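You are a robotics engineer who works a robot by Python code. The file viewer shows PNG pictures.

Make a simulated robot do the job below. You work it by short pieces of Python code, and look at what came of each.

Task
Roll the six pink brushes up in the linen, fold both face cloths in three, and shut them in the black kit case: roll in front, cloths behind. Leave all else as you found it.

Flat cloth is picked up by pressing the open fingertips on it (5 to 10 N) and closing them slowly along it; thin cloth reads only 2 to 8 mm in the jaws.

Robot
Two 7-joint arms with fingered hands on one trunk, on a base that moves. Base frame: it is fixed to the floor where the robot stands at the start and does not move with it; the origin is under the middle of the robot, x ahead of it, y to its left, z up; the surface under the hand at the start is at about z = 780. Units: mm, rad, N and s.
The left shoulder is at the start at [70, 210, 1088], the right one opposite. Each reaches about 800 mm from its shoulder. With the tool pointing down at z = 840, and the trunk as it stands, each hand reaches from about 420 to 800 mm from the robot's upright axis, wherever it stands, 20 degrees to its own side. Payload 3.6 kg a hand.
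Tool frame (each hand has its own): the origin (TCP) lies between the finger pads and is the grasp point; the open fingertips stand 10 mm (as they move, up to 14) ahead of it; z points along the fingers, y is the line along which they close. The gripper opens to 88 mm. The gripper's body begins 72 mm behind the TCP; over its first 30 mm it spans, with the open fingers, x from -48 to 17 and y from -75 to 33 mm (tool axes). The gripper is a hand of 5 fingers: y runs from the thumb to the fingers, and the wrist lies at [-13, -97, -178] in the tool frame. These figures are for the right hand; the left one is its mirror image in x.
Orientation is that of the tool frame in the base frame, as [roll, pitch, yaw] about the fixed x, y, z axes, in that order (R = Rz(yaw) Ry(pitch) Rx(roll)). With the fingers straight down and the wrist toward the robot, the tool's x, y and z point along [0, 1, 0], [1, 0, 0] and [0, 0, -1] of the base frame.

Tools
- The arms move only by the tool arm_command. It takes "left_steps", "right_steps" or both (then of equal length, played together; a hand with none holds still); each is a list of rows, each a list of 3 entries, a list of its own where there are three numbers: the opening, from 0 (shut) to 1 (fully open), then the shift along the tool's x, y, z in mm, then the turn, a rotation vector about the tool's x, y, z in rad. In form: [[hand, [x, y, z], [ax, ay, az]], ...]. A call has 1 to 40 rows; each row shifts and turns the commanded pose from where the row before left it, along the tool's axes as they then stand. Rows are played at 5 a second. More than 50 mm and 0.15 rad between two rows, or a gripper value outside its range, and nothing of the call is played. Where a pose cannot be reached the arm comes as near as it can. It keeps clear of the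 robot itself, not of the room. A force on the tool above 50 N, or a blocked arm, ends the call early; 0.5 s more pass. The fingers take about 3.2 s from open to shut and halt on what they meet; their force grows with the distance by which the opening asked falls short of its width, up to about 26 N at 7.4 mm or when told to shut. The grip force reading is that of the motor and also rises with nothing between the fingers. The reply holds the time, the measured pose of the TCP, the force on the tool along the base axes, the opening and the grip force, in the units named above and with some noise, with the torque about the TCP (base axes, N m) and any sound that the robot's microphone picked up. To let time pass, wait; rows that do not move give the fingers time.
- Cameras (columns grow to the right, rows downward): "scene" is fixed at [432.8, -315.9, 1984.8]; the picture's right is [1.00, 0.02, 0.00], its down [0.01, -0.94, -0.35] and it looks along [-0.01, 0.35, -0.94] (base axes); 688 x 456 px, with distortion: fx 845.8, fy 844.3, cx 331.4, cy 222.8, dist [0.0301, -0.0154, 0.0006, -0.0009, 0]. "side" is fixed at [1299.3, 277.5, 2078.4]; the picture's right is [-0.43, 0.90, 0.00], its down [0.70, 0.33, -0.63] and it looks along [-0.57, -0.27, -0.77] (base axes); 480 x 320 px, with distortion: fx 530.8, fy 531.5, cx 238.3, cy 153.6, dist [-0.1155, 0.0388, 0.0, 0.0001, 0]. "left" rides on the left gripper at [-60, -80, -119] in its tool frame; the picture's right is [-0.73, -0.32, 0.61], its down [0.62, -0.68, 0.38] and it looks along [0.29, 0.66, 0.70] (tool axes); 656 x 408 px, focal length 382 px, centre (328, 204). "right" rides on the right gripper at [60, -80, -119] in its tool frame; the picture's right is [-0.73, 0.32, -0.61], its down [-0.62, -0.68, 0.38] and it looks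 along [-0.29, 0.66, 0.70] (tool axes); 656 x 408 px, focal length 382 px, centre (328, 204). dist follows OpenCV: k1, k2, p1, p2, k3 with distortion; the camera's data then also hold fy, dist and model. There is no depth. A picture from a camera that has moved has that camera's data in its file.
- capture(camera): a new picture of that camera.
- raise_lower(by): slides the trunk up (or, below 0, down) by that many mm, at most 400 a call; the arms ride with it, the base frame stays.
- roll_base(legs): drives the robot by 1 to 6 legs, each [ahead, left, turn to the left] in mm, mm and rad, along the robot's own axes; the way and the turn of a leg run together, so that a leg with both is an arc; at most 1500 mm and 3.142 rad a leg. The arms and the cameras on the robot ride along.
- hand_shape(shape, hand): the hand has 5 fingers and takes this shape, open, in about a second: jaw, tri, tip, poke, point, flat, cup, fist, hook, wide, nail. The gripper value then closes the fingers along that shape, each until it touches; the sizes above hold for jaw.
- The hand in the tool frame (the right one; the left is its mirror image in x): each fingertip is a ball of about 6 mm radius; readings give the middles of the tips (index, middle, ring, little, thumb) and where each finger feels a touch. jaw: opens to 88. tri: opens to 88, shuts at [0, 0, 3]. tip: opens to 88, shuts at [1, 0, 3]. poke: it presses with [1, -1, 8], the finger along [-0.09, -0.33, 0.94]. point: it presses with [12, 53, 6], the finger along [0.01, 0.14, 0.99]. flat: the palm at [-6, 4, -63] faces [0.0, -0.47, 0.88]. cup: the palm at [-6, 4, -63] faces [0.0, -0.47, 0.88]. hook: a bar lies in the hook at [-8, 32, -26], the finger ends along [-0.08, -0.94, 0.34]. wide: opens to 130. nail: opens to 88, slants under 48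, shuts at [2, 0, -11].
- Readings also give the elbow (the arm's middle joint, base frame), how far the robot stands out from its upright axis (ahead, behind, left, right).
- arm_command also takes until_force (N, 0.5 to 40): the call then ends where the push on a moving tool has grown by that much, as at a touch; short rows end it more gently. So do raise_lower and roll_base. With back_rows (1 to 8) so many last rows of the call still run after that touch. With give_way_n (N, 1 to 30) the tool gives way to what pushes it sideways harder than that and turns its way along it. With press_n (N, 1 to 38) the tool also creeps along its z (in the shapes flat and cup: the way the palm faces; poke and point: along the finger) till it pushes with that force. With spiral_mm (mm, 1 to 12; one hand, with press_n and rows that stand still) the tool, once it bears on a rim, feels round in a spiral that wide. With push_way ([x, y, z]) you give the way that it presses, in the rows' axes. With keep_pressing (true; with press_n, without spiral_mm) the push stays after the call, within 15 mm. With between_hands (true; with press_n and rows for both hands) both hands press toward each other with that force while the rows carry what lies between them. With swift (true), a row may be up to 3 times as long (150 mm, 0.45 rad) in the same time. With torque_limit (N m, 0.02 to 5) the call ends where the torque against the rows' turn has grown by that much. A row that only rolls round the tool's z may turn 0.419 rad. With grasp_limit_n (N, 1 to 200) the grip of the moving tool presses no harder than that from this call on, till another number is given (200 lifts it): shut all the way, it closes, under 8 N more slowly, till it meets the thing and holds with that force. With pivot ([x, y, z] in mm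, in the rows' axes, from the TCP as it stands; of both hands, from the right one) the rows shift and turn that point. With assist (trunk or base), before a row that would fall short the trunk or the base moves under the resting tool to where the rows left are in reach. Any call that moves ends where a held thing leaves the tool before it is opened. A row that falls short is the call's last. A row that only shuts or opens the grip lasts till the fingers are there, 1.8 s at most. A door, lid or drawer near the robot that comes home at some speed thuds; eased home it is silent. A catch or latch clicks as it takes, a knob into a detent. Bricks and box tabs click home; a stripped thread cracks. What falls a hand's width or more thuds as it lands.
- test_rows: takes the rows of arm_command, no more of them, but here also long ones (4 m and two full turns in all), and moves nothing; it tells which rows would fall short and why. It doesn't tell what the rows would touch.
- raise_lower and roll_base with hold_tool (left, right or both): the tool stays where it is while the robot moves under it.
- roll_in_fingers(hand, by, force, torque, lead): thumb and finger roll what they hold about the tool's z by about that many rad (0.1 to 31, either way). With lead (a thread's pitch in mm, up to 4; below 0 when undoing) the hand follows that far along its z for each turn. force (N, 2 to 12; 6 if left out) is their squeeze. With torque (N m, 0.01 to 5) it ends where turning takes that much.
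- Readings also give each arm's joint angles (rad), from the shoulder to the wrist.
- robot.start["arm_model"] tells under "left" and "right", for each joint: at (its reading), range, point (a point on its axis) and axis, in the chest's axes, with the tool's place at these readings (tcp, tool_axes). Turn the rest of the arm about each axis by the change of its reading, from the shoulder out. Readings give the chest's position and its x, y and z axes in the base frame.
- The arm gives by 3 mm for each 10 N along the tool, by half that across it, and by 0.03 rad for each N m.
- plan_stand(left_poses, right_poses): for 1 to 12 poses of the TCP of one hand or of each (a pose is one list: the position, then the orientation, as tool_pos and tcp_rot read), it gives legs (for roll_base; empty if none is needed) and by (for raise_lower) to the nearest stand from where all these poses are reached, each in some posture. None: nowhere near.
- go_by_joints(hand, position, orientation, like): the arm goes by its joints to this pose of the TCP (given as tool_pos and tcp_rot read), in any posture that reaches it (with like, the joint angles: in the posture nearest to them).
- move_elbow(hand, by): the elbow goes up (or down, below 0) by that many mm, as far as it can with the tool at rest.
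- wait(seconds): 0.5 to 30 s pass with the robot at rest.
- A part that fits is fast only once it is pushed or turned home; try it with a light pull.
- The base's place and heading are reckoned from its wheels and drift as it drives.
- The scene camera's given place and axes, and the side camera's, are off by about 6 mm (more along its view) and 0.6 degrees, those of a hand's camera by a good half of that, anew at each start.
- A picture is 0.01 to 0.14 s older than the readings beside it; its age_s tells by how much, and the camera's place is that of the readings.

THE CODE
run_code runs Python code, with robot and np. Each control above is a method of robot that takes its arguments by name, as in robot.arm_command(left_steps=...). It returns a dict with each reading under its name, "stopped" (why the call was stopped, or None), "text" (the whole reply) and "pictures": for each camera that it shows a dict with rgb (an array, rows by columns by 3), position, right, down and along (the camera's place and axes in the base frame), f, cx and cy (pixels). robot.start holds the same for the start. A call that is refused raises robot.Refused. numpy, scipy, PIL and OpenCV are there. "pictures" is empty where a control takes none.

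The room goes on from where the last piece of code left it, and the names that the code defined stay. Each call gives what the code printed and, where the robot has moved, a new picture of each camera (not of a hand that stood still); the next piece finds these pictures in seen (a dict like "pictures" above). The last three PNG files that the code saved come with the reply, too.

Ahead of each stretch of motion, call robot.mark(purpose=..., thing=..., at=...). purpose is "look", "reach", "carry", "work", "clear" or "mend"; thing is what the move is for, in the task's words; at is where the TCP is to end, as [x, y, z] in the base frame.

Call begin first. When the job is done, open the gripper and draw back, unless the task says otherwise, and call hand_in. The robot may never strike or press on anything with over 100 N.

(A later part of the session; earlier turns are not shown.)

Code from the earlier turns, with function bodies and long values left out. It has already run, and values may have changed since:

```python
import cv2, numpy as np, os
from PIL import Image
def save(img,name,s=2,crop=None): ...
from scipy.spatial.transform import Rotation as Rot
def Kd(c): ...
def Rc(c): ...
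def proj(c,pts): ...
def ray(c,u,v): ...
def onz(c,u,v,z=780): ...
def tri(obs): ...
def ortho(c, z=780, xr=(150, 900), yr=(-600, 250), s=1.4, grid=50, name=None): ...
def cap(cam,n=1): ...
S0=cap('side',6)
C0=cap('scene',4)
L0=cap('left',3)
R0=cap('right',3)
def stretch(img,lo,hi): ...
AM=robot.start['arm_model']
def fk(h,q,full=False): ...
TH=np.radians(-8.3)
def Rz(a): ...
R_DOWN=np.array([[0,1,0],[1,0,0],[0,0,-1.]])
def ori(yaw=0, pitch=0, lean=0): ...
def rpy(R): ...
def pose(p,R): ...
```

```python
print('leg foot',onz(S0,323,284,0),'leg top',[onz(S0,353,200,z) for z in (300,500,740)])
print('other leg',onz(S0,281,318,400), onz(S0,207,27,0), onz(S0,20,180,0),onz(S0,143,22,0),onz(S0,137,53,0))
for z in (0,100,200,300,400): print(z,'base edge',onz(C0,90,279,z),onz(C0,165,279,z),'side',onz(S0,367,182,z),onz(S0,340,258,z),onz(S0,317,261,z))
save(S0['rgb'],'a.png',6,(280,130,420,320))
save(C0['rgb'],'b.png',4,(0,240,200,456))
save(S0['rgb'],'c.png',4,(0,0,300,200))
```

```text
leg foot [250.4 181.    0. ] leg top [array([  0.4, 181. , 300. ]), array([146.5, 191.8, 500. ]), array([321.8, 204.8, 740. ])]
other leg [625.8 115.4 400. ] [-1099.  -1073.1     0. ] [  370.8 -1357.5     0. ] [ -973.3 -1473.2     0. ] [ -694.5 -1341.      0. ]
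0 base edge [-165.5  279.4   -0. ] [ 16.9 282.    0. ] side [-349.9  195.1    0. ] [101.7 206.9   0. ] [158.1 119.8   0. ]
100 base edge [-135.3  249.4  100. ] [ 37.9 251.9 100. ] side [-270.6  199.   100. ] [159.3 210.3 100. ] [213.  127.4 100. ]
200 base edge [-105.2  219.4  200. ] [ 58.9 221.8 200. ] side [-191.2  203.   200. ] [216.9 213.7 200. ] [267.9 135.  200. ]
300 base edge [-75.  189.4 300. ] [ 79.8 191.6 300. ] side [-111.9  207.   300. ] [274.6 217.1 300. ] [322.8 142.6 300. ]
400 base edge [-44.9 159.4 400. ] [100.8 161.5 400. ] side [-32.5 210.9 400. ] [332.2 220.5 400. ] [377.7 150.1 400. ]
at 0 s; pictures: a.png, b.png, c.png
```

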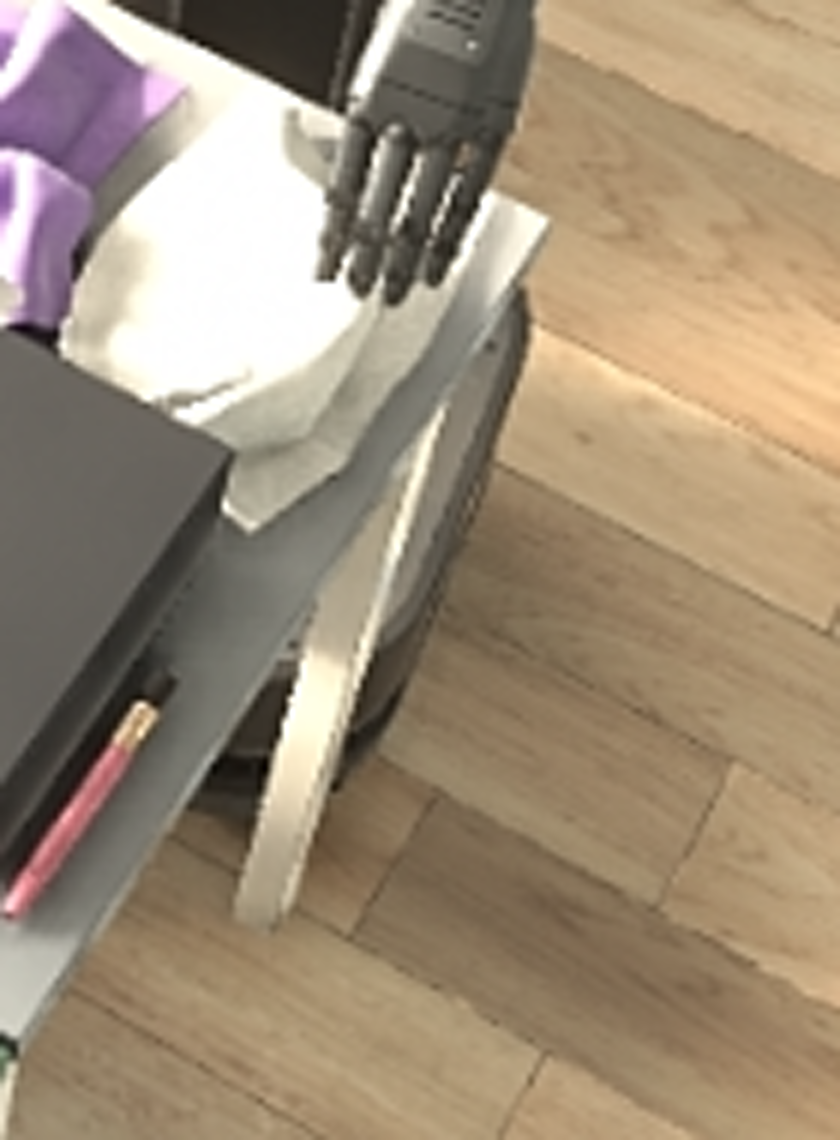

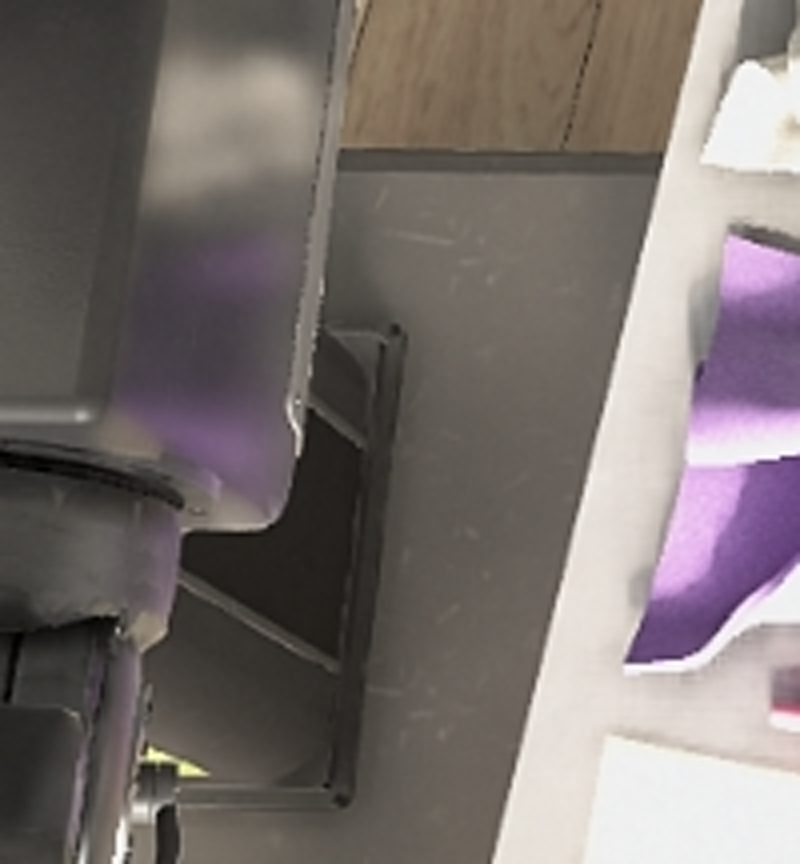

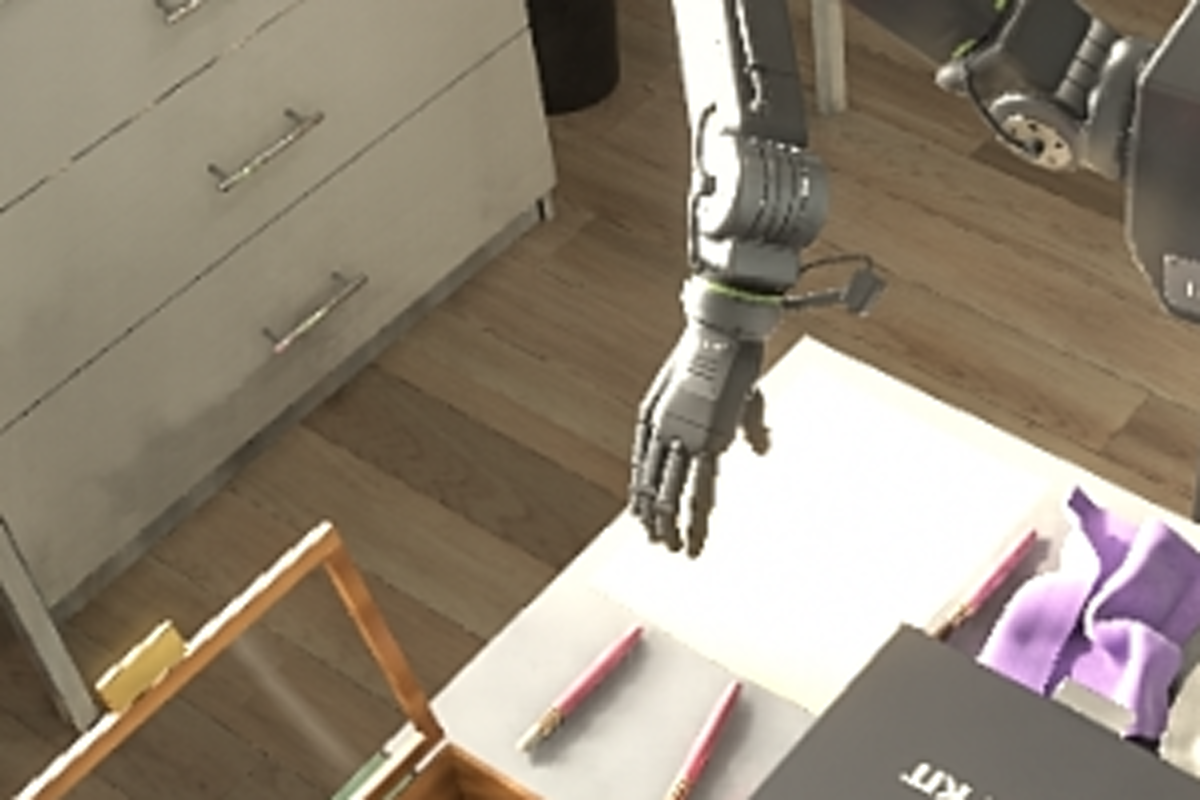

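```python
from scipy.optimize import least_squares
def ik(h,p,R,q0,w=0.0):
    lo,hi=np.array(AM[h]['range']).T
    def f(q):
        T,A=fk(h,q)
        return np.r_[(T-p),200*Rot.from_matrix(A@R.T).as_rotvec(),w*(q-q0)]
    def J(q):
        T,A,pts,axs=fk(h,q,True)
        return np.vstack([np.cross(axs,T-pts).T,200*axs.T,w*np.eye(7)])
    r=least_squares(f,np.clip(q0,lo+.031,hi-.031),J,bounds=(lo+.03,hi-.03),max_nfev=60)
    return r.x,np.linalg.norm(r.fun[:6])
def to_chest(p,R,stand):
    x,y,hd,z=stand
    M=Rz(-hd);return M@(np.array(p,float)-[x,y,z]),M@R
rng=np.random.default_rng(0)
def reach(h,p,R,stand,n=6):
    pc,Rc_=to_chest(p,R,stand);lo,hi=np.array(AM[h]['range']).T
    best=None
    for i in range(n):
        q0=np.array(AM[h]['at']) if i==0 else lo+(hi-lo)*rng.random(7)
        q,e=ik(h,pc,Rc_,q0,0.01)
        if best is None or e<best[1]: best=(q,e,i)
        if e<.5: break
    return best
np.set_printoptions(precision=2,suppress=True)
st0=(2,0,0,1088)
for by in (0,100):
  st=(2,0,0,1088+by)
  for nm,h,p,R in [('B1','left',[620,140,790],ori(-98)),('B1 p-10','left',[620,140,790],ori(-98,-10)),('B1 lean','left',[620,140,790],ori(-98,0,20)),('B1 lean-','left',[620,140,790],ori(-98,0,-20)),
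    ('B2a','right',[685,-135,790],ori(172)),('B2b','right',[690,-135,790],ori(-8,10)),('B2b0','right',[690,-135,790],ori(-8,0)),('B3','right',[600,-245,790],ori(82)),('B3 l+','right',[600,-245,790],ori(82,0,20)),('B3 l-','right',[600,-245,790],ori(82,0,-20)),
    ('B4','right',[560,-285,790],ori(95)),('B5','right',[525,-406,790],ori(82)),('B6','right',[310,-165,790],ori(82)),('far','right',[400,-320,790],ori(-8)),('near','right',[230,-295,790],ori(-8)),('farL','left',[400,-320,790],ori(-45)),]:
    q,e,i=reach(h,p,R,st);print(by,nm,round(e,1),i,q)
```

```text
0 B1 0.0 1 [ 1.56  0.25 -2.35  0.59 -0.19  1.22  1.36]
0 B1 p-10 23.9 5 [ 1.45  0.22 -2.54  0.37 -2.83 -1.38 -1.99]
0 B1 lean 0.0 3 [ 0.86  0.4  -0.57  1.16  1.28 -1.37 -1.5 ]
0 B1 lean- 39.4 4 [ 1.55  0.15 -2.54  0.46 -0.03  1.38  1.51]
0 B2a 97.6 5 [ 1.61  0.04 -2.54  0.52 -0.46  1.38  0.36]
0 B2b 0.0 1 [ 1.01 -0.33  0.48  0.85 -0.6  -1.27  0.03]
0 B2b0 0.0 3 [ 1.09  0.33 -1.06  1.09  0.55 -1.18  0.84]
0 B3 0.0 2 [ 1.34  0.7  -1.55  0.95 -0.99  1.17  1.76]
0 B3 l+ 19.8 3 [ 1.56  0.38 -2.54  0.52 -0.    1.38  1.57]
0 B3 l- 0.0 1 [ 0.94  0.84 -0.97  1.37 -1.52  1.01  1.86]
0 B4 8.2 5 [1.78 0.02 2.54 1.08 1.22 1.38 0.6 ]
0 B5 0.0 1 [ 1.64  0.98 -2.22  0.99  2.66 -1.19 -1.82]
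0 B6 0.0 0 [-0.88  2.34  0.17  2.39  1.86 -0.02 -0.64]
0 far 0.0 0 [-0.69  2.03  0.01  2.35  0.37 -0.79  1.86]
0 near 73.1 5 [ 1.31  2.05 -2.21  2.48 -2.83  0.41 -1.98]
0 farL 16.9 3 [ 1.14 -0.37 -1.57  1.22  0.63 -1.09  0.92]
100 B1 11.7 2 [ 1.2   0.13 -1.55  0.19 -0.95  1.28  1.28]
100 B1 p-10 20.6 2 [ 1.11  0.15 -0.81  0.19  1.63 -1.38 -1.92]
100 B1 lean 0.0 5 [ 1.31 -0.35  1.94  0.9   2.19  1.36  0.48]
100 B1 lean- 54.2 3 [ 1.25  0.11 -1.96  0.19  2.54 -1.38 -1.67]
100 B2a 105.4 2 [ 1.37 -0.03 -2.54  0.27 -0.49  1.38  0.28]
100 B2b 0.0 1 [ 1.   -0.16  0.17  0.45  2.79  0.98 -2.89]
100 B2b0 0.0 2 [ 0.77 -0.13 -0.02  0.81 -0.26 -0.97  0.3 ]
100 B3 0.0 1 [ 1.17  0.52 -1.57  0.6  -0.9   1.12  1.5 ]
100 B3 l+ 34.2 4 [ 1.26  0.28 -2.44  0.2  -0.02  1.38  1.47]
100 B3 l- 0.0 2 [ 1.56 -0.1   2.5   1.14  1.86  1.13  0.28]
100 B4 0.0 3 [ 1.18  0.63 -1.61  0.69 -0.88  1.25  1.29]
100 B5 0.0 2 [ 1.05  0.85 -1.4   0.67 -0.93  1.29  1.27]
100 B6 0.0 1 [ 1.2   1.17 -2.01  2.18  1.27 -0.44 -0.48]
100 far 0.0 1 [ 1.13  1.34 -1.92  2.14  0.2  -0.86  1.62]
100 near 4.3 0 [ 1.22  1.51 -2.54  2.48 -0.44 -1.09  1.98]
100 farL 23.7 2 [ 0.87 -0.37 -1.57  1.05  0.4  -0.92  0.85]
at 0 s; pictures: none, as the robot has not moved
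```

```python
def Rof(rp): return Rot.from_euler('xyz',rp).as_matrix()
st=robot.start
def cam_in_tool(c,p,R):
    d=dict(c);d['position']=R.T@(c['position']-p)
    for k in('right','down','along'): d[k]=R.T@c[k]
    return d
RT=cam_in_tool(R0,np.array(st['right_tool_pos']),Rof(st['right_tcp_rot']))
LT=cam_in_tool(L0,np.array(st['left_tool_pos']),Rof(st['left_tcp_rot']))
print(RT['position'],LT['position'])
def side_view(cT,xp,tips,name):
    s=5;yr=(-100,80);zr=(-130,20)
    Y=yr[0]+(np.arange((yr[1]-yr[0])*s)+.5)/s;Z=zr[0]+(np.arange((zr[1]-zr[0])*s)+.5)/s
    ZZ,YY=np.meshgrid(Z,Y,indexing='ij')
    uv=proj(cT,np.stack([np.full(YY.size,xp),YY.ravel(),ZZ.ravel()],1))-.5
    im=cv2.remap(cT['rgb'],uv[:,0].reshape(YY.shape).astype(np.float32),uv[:,1].reshape(YY.shape).astype(np.float32),cv2.INTER_CUBIC)
    for y in range(-100,80,20):
        cv2.line(im,((y-yr[0])*s,0),((y-yr[0])*s,im.shape[0]),(0,200,255),1);cv2.putText(im,str(y),((y-yr[0])*s+2,12),0,.45,(255,0,0),1)
    for z in range(-120,20,20):
        cv2.line(im,(0,(z-zr[0])*s),(im.shape[1],(z-zr[0])*s),(0,200,255),1);cv2.putText(im,str(z),(2,(z-zr[0])*s-2),0,.45,(255,0,0),1)
    for t in (tips[0],tips[4]): cv2.circle(im,(int((t[1]-yr[0])*s),int((t[2]-zr[0])*s)),6*s,(255,0,0),1)
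    Image.fromarray(im).save(name)
side_view(RT,3,st['right_fingertips'],'a.png');side_view(LT,-3,st['left_fingertips'],'b.png')
def mark(c,pts,name,s=2,crop=None,r=None,col=(255,0,0)):
    img=c['rgb'];x0=y0=0
    if crop is not None: x0,y0,x1,y1=crop;img=img[y0:y1,x0:x1]
    im=cv2.resize(np.ascontiguousarray(img),None,fx=s,fy=s,interpolation=cv2.INTER_CUBIC)
    for p in np.atleast_2d(pts):
        u,v=proj(c,p)[0];rr=3 if r is None else int(r*c['f']*s/np.linalg.norm(p-c['position']))
        cv2.circle(im,(int((u-x0)*s),int((v-y0)*s)),rr,col,1)
    Image.fromarray(im).save(name)
def tipsW(r,h): return np.array(r[h+'_tool_pos'])+np.array(r[h+'_fingertips'])@Rof(r[h+'_tcp_rot']).T
mark(C0,tipsW(st,'left'),'c.png',6,(240,40,420,160),r=6)
```

```text
[  59.85  -79.52 -119.33] [ -59.09  -79.14 -120.95]
at 0 s; pictures: a.png, b.png, c.png
```

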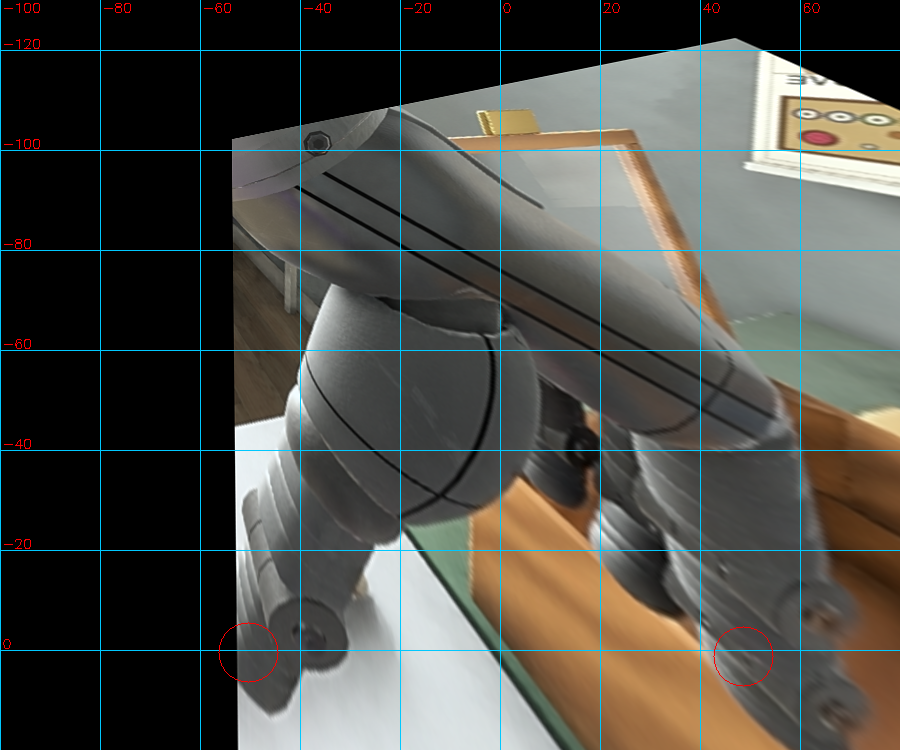

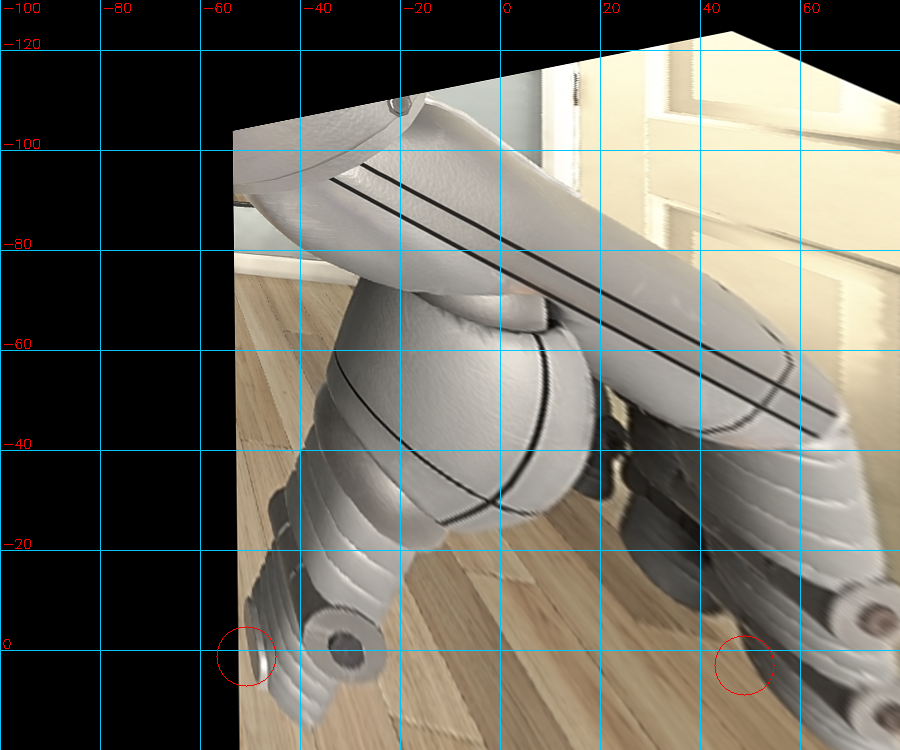

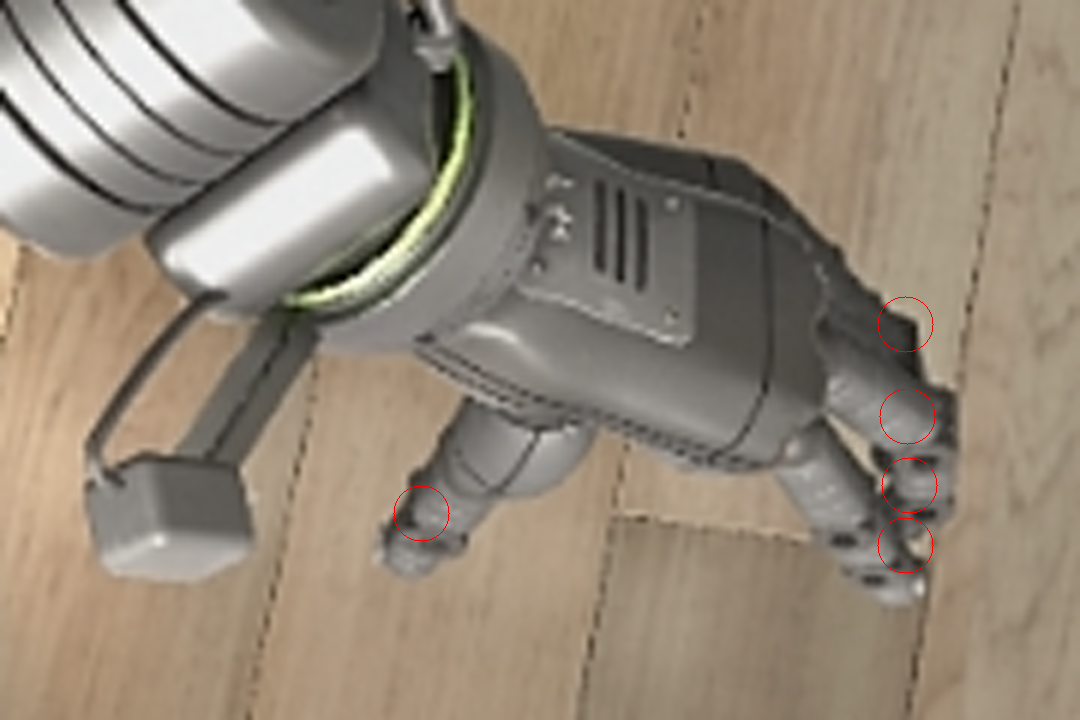

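```python
def montage(items,name,half=12,s=9,cols=6):
    tiles=[]
    for lab,c,u,v in items:
        n=2*half*s
        M=np.array([[1/s,0,u-half+.5/s-.5],[0,1/s,v-half+.5/s-.5]])
        t=cv2.warpAffine(c['rgb'],M,(n,n),flags=cv2.INTER_CUBIC|cv2.WARP_INVERSE_MAP)
        lo,hi=np.percentile(t,1),np.percentile(t,99);t=stretch(t,lo-5,hi+5)
        for d in (-1,1):
            cv2.line(t,(n//2+d*s,n//2),(n//2+d*3*s,n//2),(255,0,0),1);cv2.line(t,(n//2,n//2+d*s),(n//2,n//2+d*3*s),(255,0,0),1)
        cv2.circle(t,(n//2,n//2),1,(255,0,0),-1)
        cv2.putText(t,lab,(2,14),0,.5,(0,120,255),2);t[:,-1]=0;t[-1]=0
        tiles.append(t)
    while len(tiles)%cols: tiles.append(np.zeros_like(tiles[0]))
    Image.fromarray(np.vstack([np.hstack(tiles[i:i+cols]) for i in range(0,len(tiles),cols)])).save(name)
CAM={'C0':C0,'S0':S0,'L0':L0,'R0':R0}
OBS={
'lidNL':{'C0':(358.5,213.5),'S0':(318.5,205),'L0':(504,287.3)},
'lidFL':{'C0':(507.5,235.3),'S0':(278,262.5),'L0':(409,119)},
'lidNR':{'C0':(324.5,433.7),'S0':(225.5,155.5)},
'lidFR':{'R0':(206,172),'S0':(182.5,206.5)},
'tNL':{'C0':(191.7,175.7),'S0':(371.7,166.5)},
'tFL':{'C0':(537,227.5),'S0':(282.5,304),'L0':(388,142.5)},
'oNL':{'C0':(553,242),'S0':(271,307),'L0':(393.5,124.5)},
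'oNR':{'C0':(538.5,421),'S0':(188.5,254),'R0':(178,119)},
'wFL':{'C0':(352,220),'L0':(516,320.5),'S0':(321.3,218.8)},
'b1':{'L0':(418.5,151),'S0':(282,282)},
'b2':{'C0':(509,390),'S0':(207.5,244)},
'b4':{'R0':(158.5,385),'S0':(184.3,171)},
'b6':{'C0':(193,418),'S0':(258.7,133.5)},
}
def show_obs(OBS,name,keys=None):
    montage([(k+' '+cn,CAM[cn],*uv) for k,o in OBS.items() if keys is None or k in keys for cn,uv in o.items()],name)
show_obs(OBS,'a.png')
mark(S0,np.vstack([tipsW(st,'left'),tipsW(st,'right')]),'b.png',5,(140,80,390,200),r=6)
a=[];
mark(L0,tipsW(st,'left'),'c1.png',3,(220,130,450,408),r=6);mark(R0,tipsW(st,'right'),'c2.png',3,(206,130,436,408),r=6)
Image.fromarray(np.hstack([np.array(Image.open('c1.png')),np.array(Image.open('c2.png'))])).save('c.png');os.remove('c1.png');os.remove('c2.png')
```

```text
at 0 s; pictures: a.png, b.png, c.png
```

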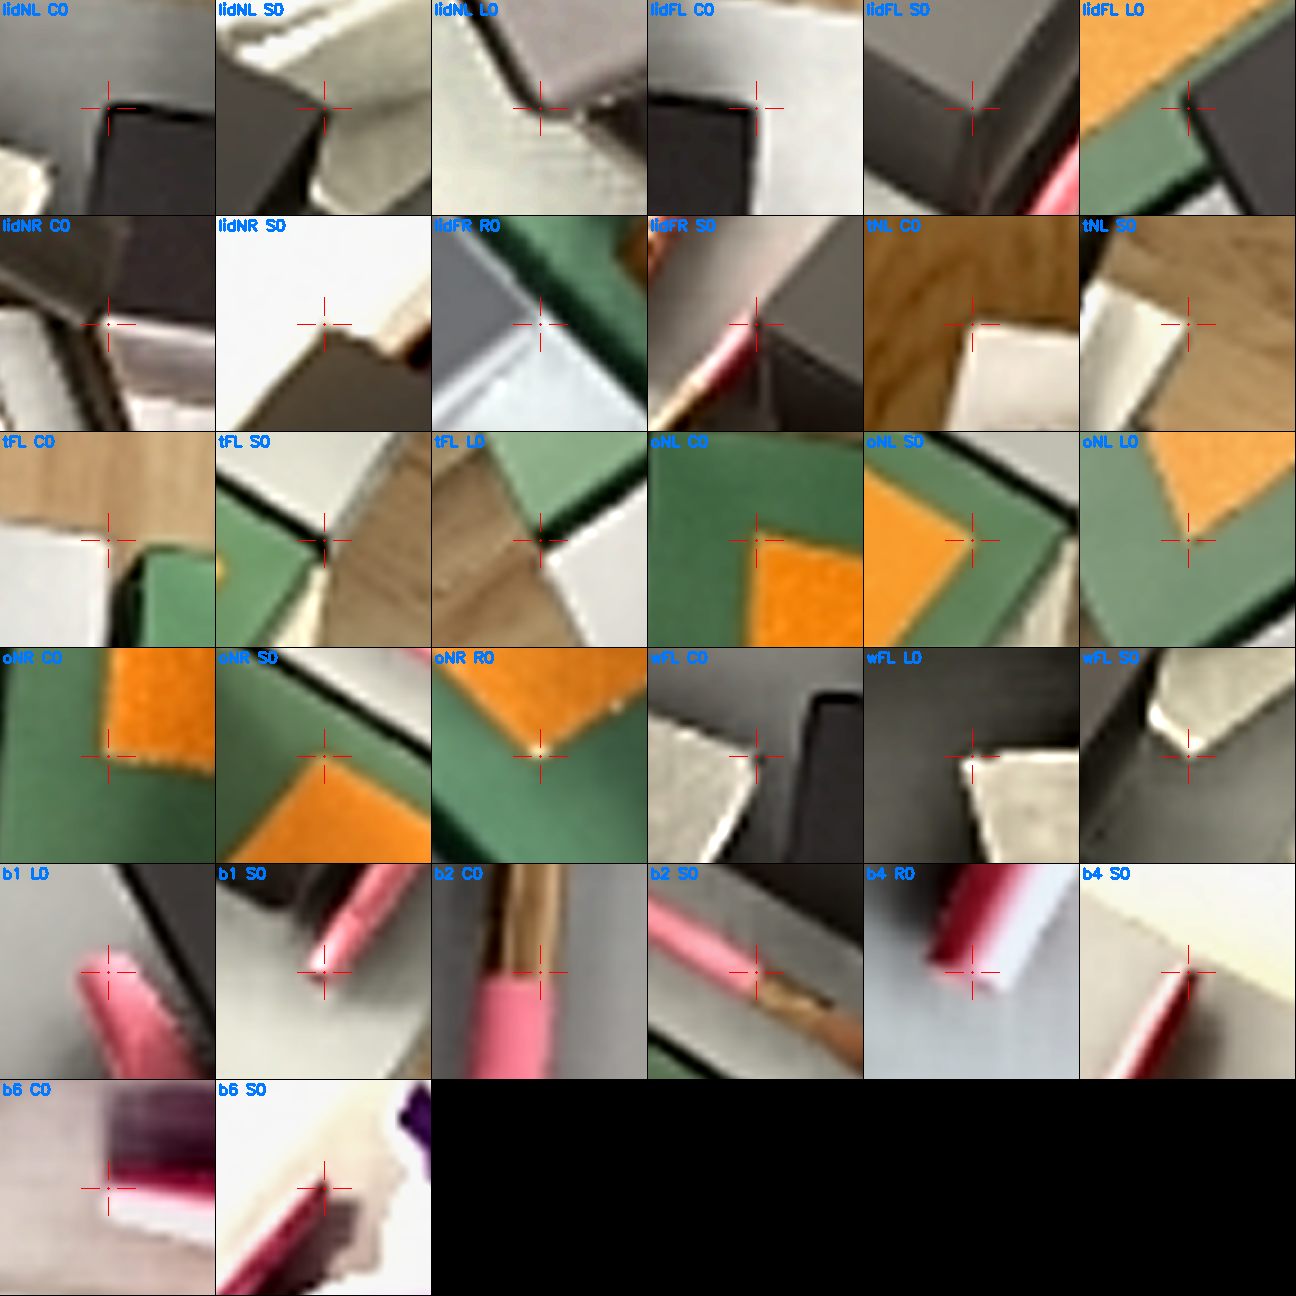

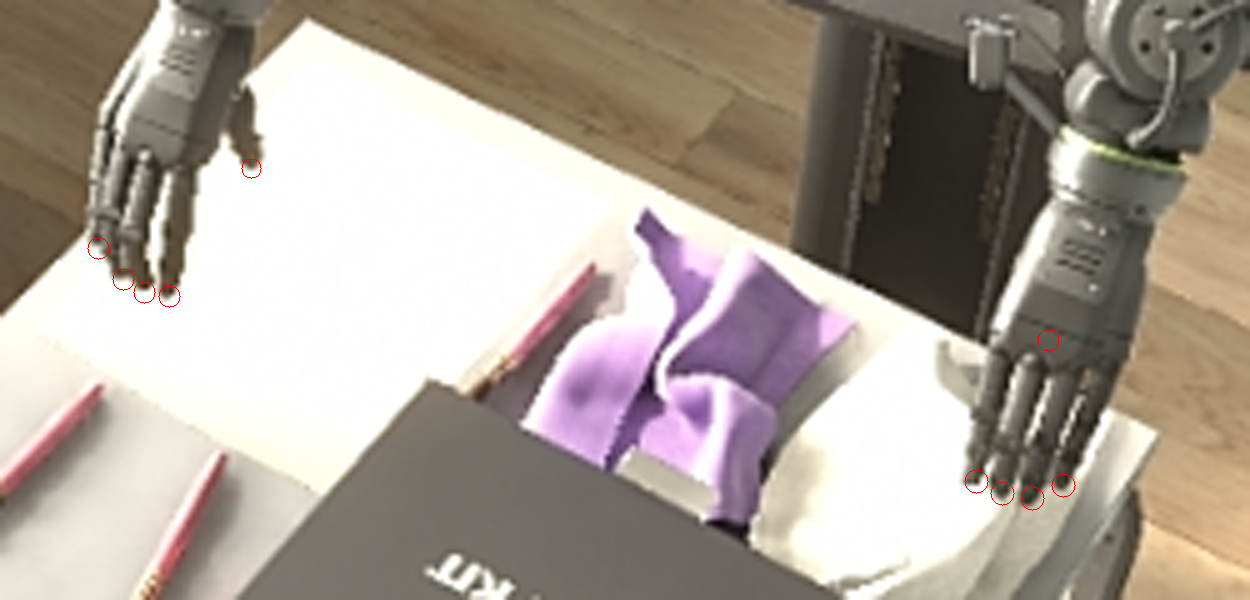

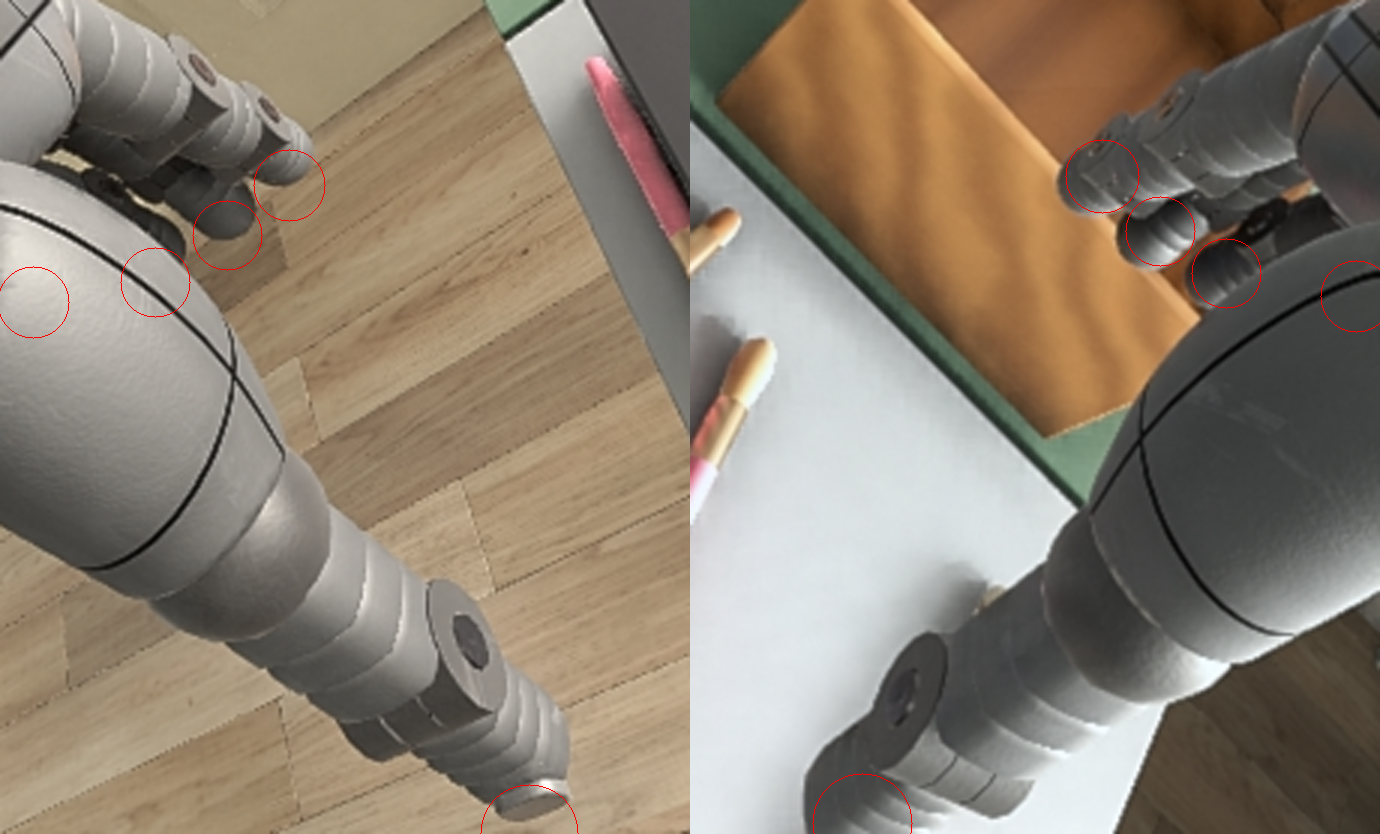

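```python
OBS['tFL']={'C0':(536.7,227.3),'S0':(282.7,303.8),'L0':(388.7,144.3)}
OBS['wFL']={'C0':(352,220.5),'L0':(514.7,321),'S0':(321.6,218.6)}
OBS['oNL']={'C0':(552.7,241.6),'S0':(271.3,307),'L0':(393.6,125)}
OBS['oNR']={'C0':(538,421.5),'S0':(188.3,254),'R0':(178,119)}
OBS['b1']={'L0':(418.3,151.5),'S0':(281.3,281.7)}
OBS['b2']={'C0':(506.8,390.4),'S0':(207.4,244.8)}
OBS['b4']={'R0':(158.3,385.3),'S0':(184,171.2)}
OBS['b6']={'C0':(193,418.8),'S0':(258.2,133.2)}
OBS['lidNR']['S0']=(225.5,155.9);OBS['lidNL']['C0']=(358.5,213)
tl,tr=tipsW(st,'left'),tipsW(st,'right')
KNOWN=[('L0',tl[1],(295,199),2),('L0',tl[0],(313.3,181),3),('L0',tl[4],(395.7,390),4),
 ('R0',tr[1],(359.7,208.7),2),('R0',tr[0],(339.7,190),3),('R0',tr[2],(382.3,222.7),2),('R0',tr[4],(261,399),5),
 ('C0',tl[4],(308,131.7),1.2),('C0',tl[0],(388.8,136.7),1.2)]
for p,q in zip(list(tr)+list(tl[:4]),[(169,287),(144,284),(123,271),(98,240),(251,160),(975,474),(1002,487),(1031,491),(1063,478)]):
    KNOWN.append(('S0',p,(140+q[0]/5,80+q[1]/5),.9))
KIND={'C0':'scene','S0':'side','L0':'left','R0':'right'}
NAMES=['scene','side','left','right']
CAL={k:np.zeros(6) for k in NAMES}
def corr(c,d):
    M=Rc(c);o=dict(c);o['position']=c['position']+d[:3]@M
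    N=Rot.from_rotvec(d[3:]*1e-3).as_matrix()@M
    o['right'],o['down'],o['along']=N;return o
def BA(zs={},verbose=True):
    keys=list(OBS)
    X0=np.array([tri([(corr(CAM[c],CAL[KIND[c]]),*uv) for c,uv in OBS[k].items()])[0] for k in keys])
    def f(x):
        D={n:x[6*i:6*i+6] for i,n in enumerate(NAMES)};X=x[24:].reshape(-1,3)
        cc={c:corr(CAM[c],D[KIND[c]]) for c in KIND};r=[]
        for n in NAMES: r+=list(D[n]/(np.array([4,4,7,7,7,7.]) if n in('scene','side') else np.array([2.5,2.5,4,4,4,4.])))
        for k,p in zip(keys,X):
            for c,uv in OBS[k].items(): r+=list((proj(cc[c],p)[0]-uv)/(.5 if KIND[c] in('scene','side') else 1.))
            if k in zs: r.append((p[2]-zs[k][0])/zs[k][1])
        for c,p,uv,s in KNOWN: r+=list((proj(cc[c],p)[0]-uv)/s)
        return np.array(r)
    r=least_squares(f,np.r_[np.concatenate([CAL[n] for n in NAMES]),X0.ravel()],loss='soft_l1')
    for i,n in enumerate(NAMES): CAL[n]=r.x[6*i:6*i+6]
    X=dict(zip(keys,r.x[24:].reshape(-1,3)))
    if verbose:
        print('rms',np.sqrt(np.mean(r.fun[24:]**2)),'max',abs(r.fun).max());[print(n,CAL[n]) for n in NAMES]
    return X
X=BA()
for k,p in X.items(): print(k,p)
def ang(a,b): d=np.array(b)-a;return np.degrees(np.arctan2(d[1],d[0]))
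print(ang(X['tNL'],X['tFL']),ang(X['lidNL'],X['lidFL']),ang(X['lidNR'],X['lidFR']),ang(X['lidNR'],X['lidNL'])-90,ang(X['lidFR'],X['lidFL'])-90)
```

```text
rms 0.5078055718936747 max 2.5779814663320537
scene [-1.15 -1.48 -0.99 -4.81 -4.3  -2.48]
side [ 1.07  0.8  -1.6   2.49  0.28  4.11]
left [ -0.86   4.35  -5.18  -0.89 -10.31  -1.57]
right [ 1.14 -0.57 -3.91 -0.87  0.96  0.95]
lidNL [468.93 132.55 860.7 ]
lidFL [679.77 101.98 859.09]
lidNR [ 424.58 -176.37  860.38]
lidFR [ 633.85 -207.01  856.46]
tNL [211.66 223.37 782.81]
tFL [743.28 145.28 779.46]
oNL [765.13 122.32 780.59]
oNR [ 722.21 -145.75  780.45]
wFL [461.85 148.22 791.05]
b1 [691.7  119.41 788.28]
b2 [ 678.96 -105.79  793.5 ]
b4 [ 481.4  -290.22  788.64]
b6 [ 241.24 -149.26  787.63]
-8.355811970724774 -8.25048758375522 -8.330278750207578 -8.169191125213075 -8.452867134071738
at 0 s; pictures: none, as the robot has not moved
```

```python
RTB=Rz(TH)
def W(u,v,z=0): return RTB@np.array([u,v,z],float)
def UV(p): return np.array(p,float)@RTB
def cc(c,kind): return corr(c,CAL[kind])
def top(c,z=780,ur=(150,760),vr=(-440,280),s=1.8,grid=50,name=None,lo=None,hi=None,pts=None):
    H=int((ur[1]-ur[0])*s);Wd=int((vr[1]-vr[0])*s)
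    U=ur[1]-(np.arange(H)+.5)/s;V=vr[1]-(np.arange(Wd)+.5)/s
    UU,VV=np.meshgrid(U,V,indexing='ij')
    uv=proj(c,np.stack([UU.ravel(),VV.ravel(),np.full(UU.size,z)],1)@RTB.T)-.5
    im=cv2.remap(np.ascontiguousarray(c['rgb']),uv[:,0].reshape(H,Wd).astype(np.float32),uv[:,1].reshape(H,Wd).astype(np.float32),cv2.INTER_CUBIC)
    if lo is not None: im=stretch(im,lo,hi)
    if grid:
        ov=im.copy()
        us=range(int(np.ceil(ur[0]/grid))*grid,int(ur[1]),grid);vs=range(int(np.ceil(vr[0]/grid))*grid,int(vr[1]),grid)
        for x in us: r=int((ur[1]-x)*s);cv2.line(ov,(0,r),(Wd,r),(0,170,255),1)
        for y in vs: r=int((vr[1]-y)*s);cv2.line(ov,(r,0),(r,H),(0,170,255),1)
        im=cv2.addWeighted(im,.6,ov,.4,0)
        for x in us: cv2.putText(im,str(x),(2,int((ur[1]-x)*s)-2),0,.42,(255,0,0),1)
        for y in vs: cv2.putText(im,str(y),(int((vr[1]-y)*s)+2,12),0,.42,(255,0,0),1)
    if pts is not None:
        for p in pts: cv2.circle(im,(int((vr[1]-p[1])*s),int((ur[1]-p[0])*s)),4,(255,0,0),1)
    if name: Image.fromarray(im).save(name)
    return im
for k,p in X.items(): print(k,UV(p))
def hcat(ims,name):
    h=max(i.shape[0] for i in ims)
    Image.fromarray(np.hstack([np.pad(i,((0,h-i.shape[0]),(0,4),(0,0))) for i in ims])).save(name)
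hcat([top(cc(L0,'left'),787,(480,740),(170,270),4,20),top(cc(S0,'side'),787,(480,740),(170,270),4,20),top(cc(R0,'right'),787,(480,740),(-220,-100),4,20)],'a.png')
top(cc(S0,'side'),787,(480,740),(-420,80),2.6,20,'b.png')
top(cc(C0,'scene'),787,(160,740),(-170,270),2.2,20,'c.png')
```

```text
lidNL [444.88 198.86 860.7 ]
lidFL [657.92 199.04 859.09]
lidNR [ 445.59 -113.23  860.38]
lidFR [ 657.09 -113.35  856.46]
tNL [177.2  251.58 782.81]
tFL [714.52 251.06 779.46]
oNL [739.46 231.49 780.59]
oNR [735.69 -39.97 780.45]
wFL [435.61 213.33 791.05]
b1 [667.21 218.01 788.28]
b2 [687.12  -6.67 793.5 ]
b4 [ 518.25 -217.69  788.64]
b6 [ 260.26 -112.87  787.63]
at 0 s; pictures: a.png, b.png, c.png
```

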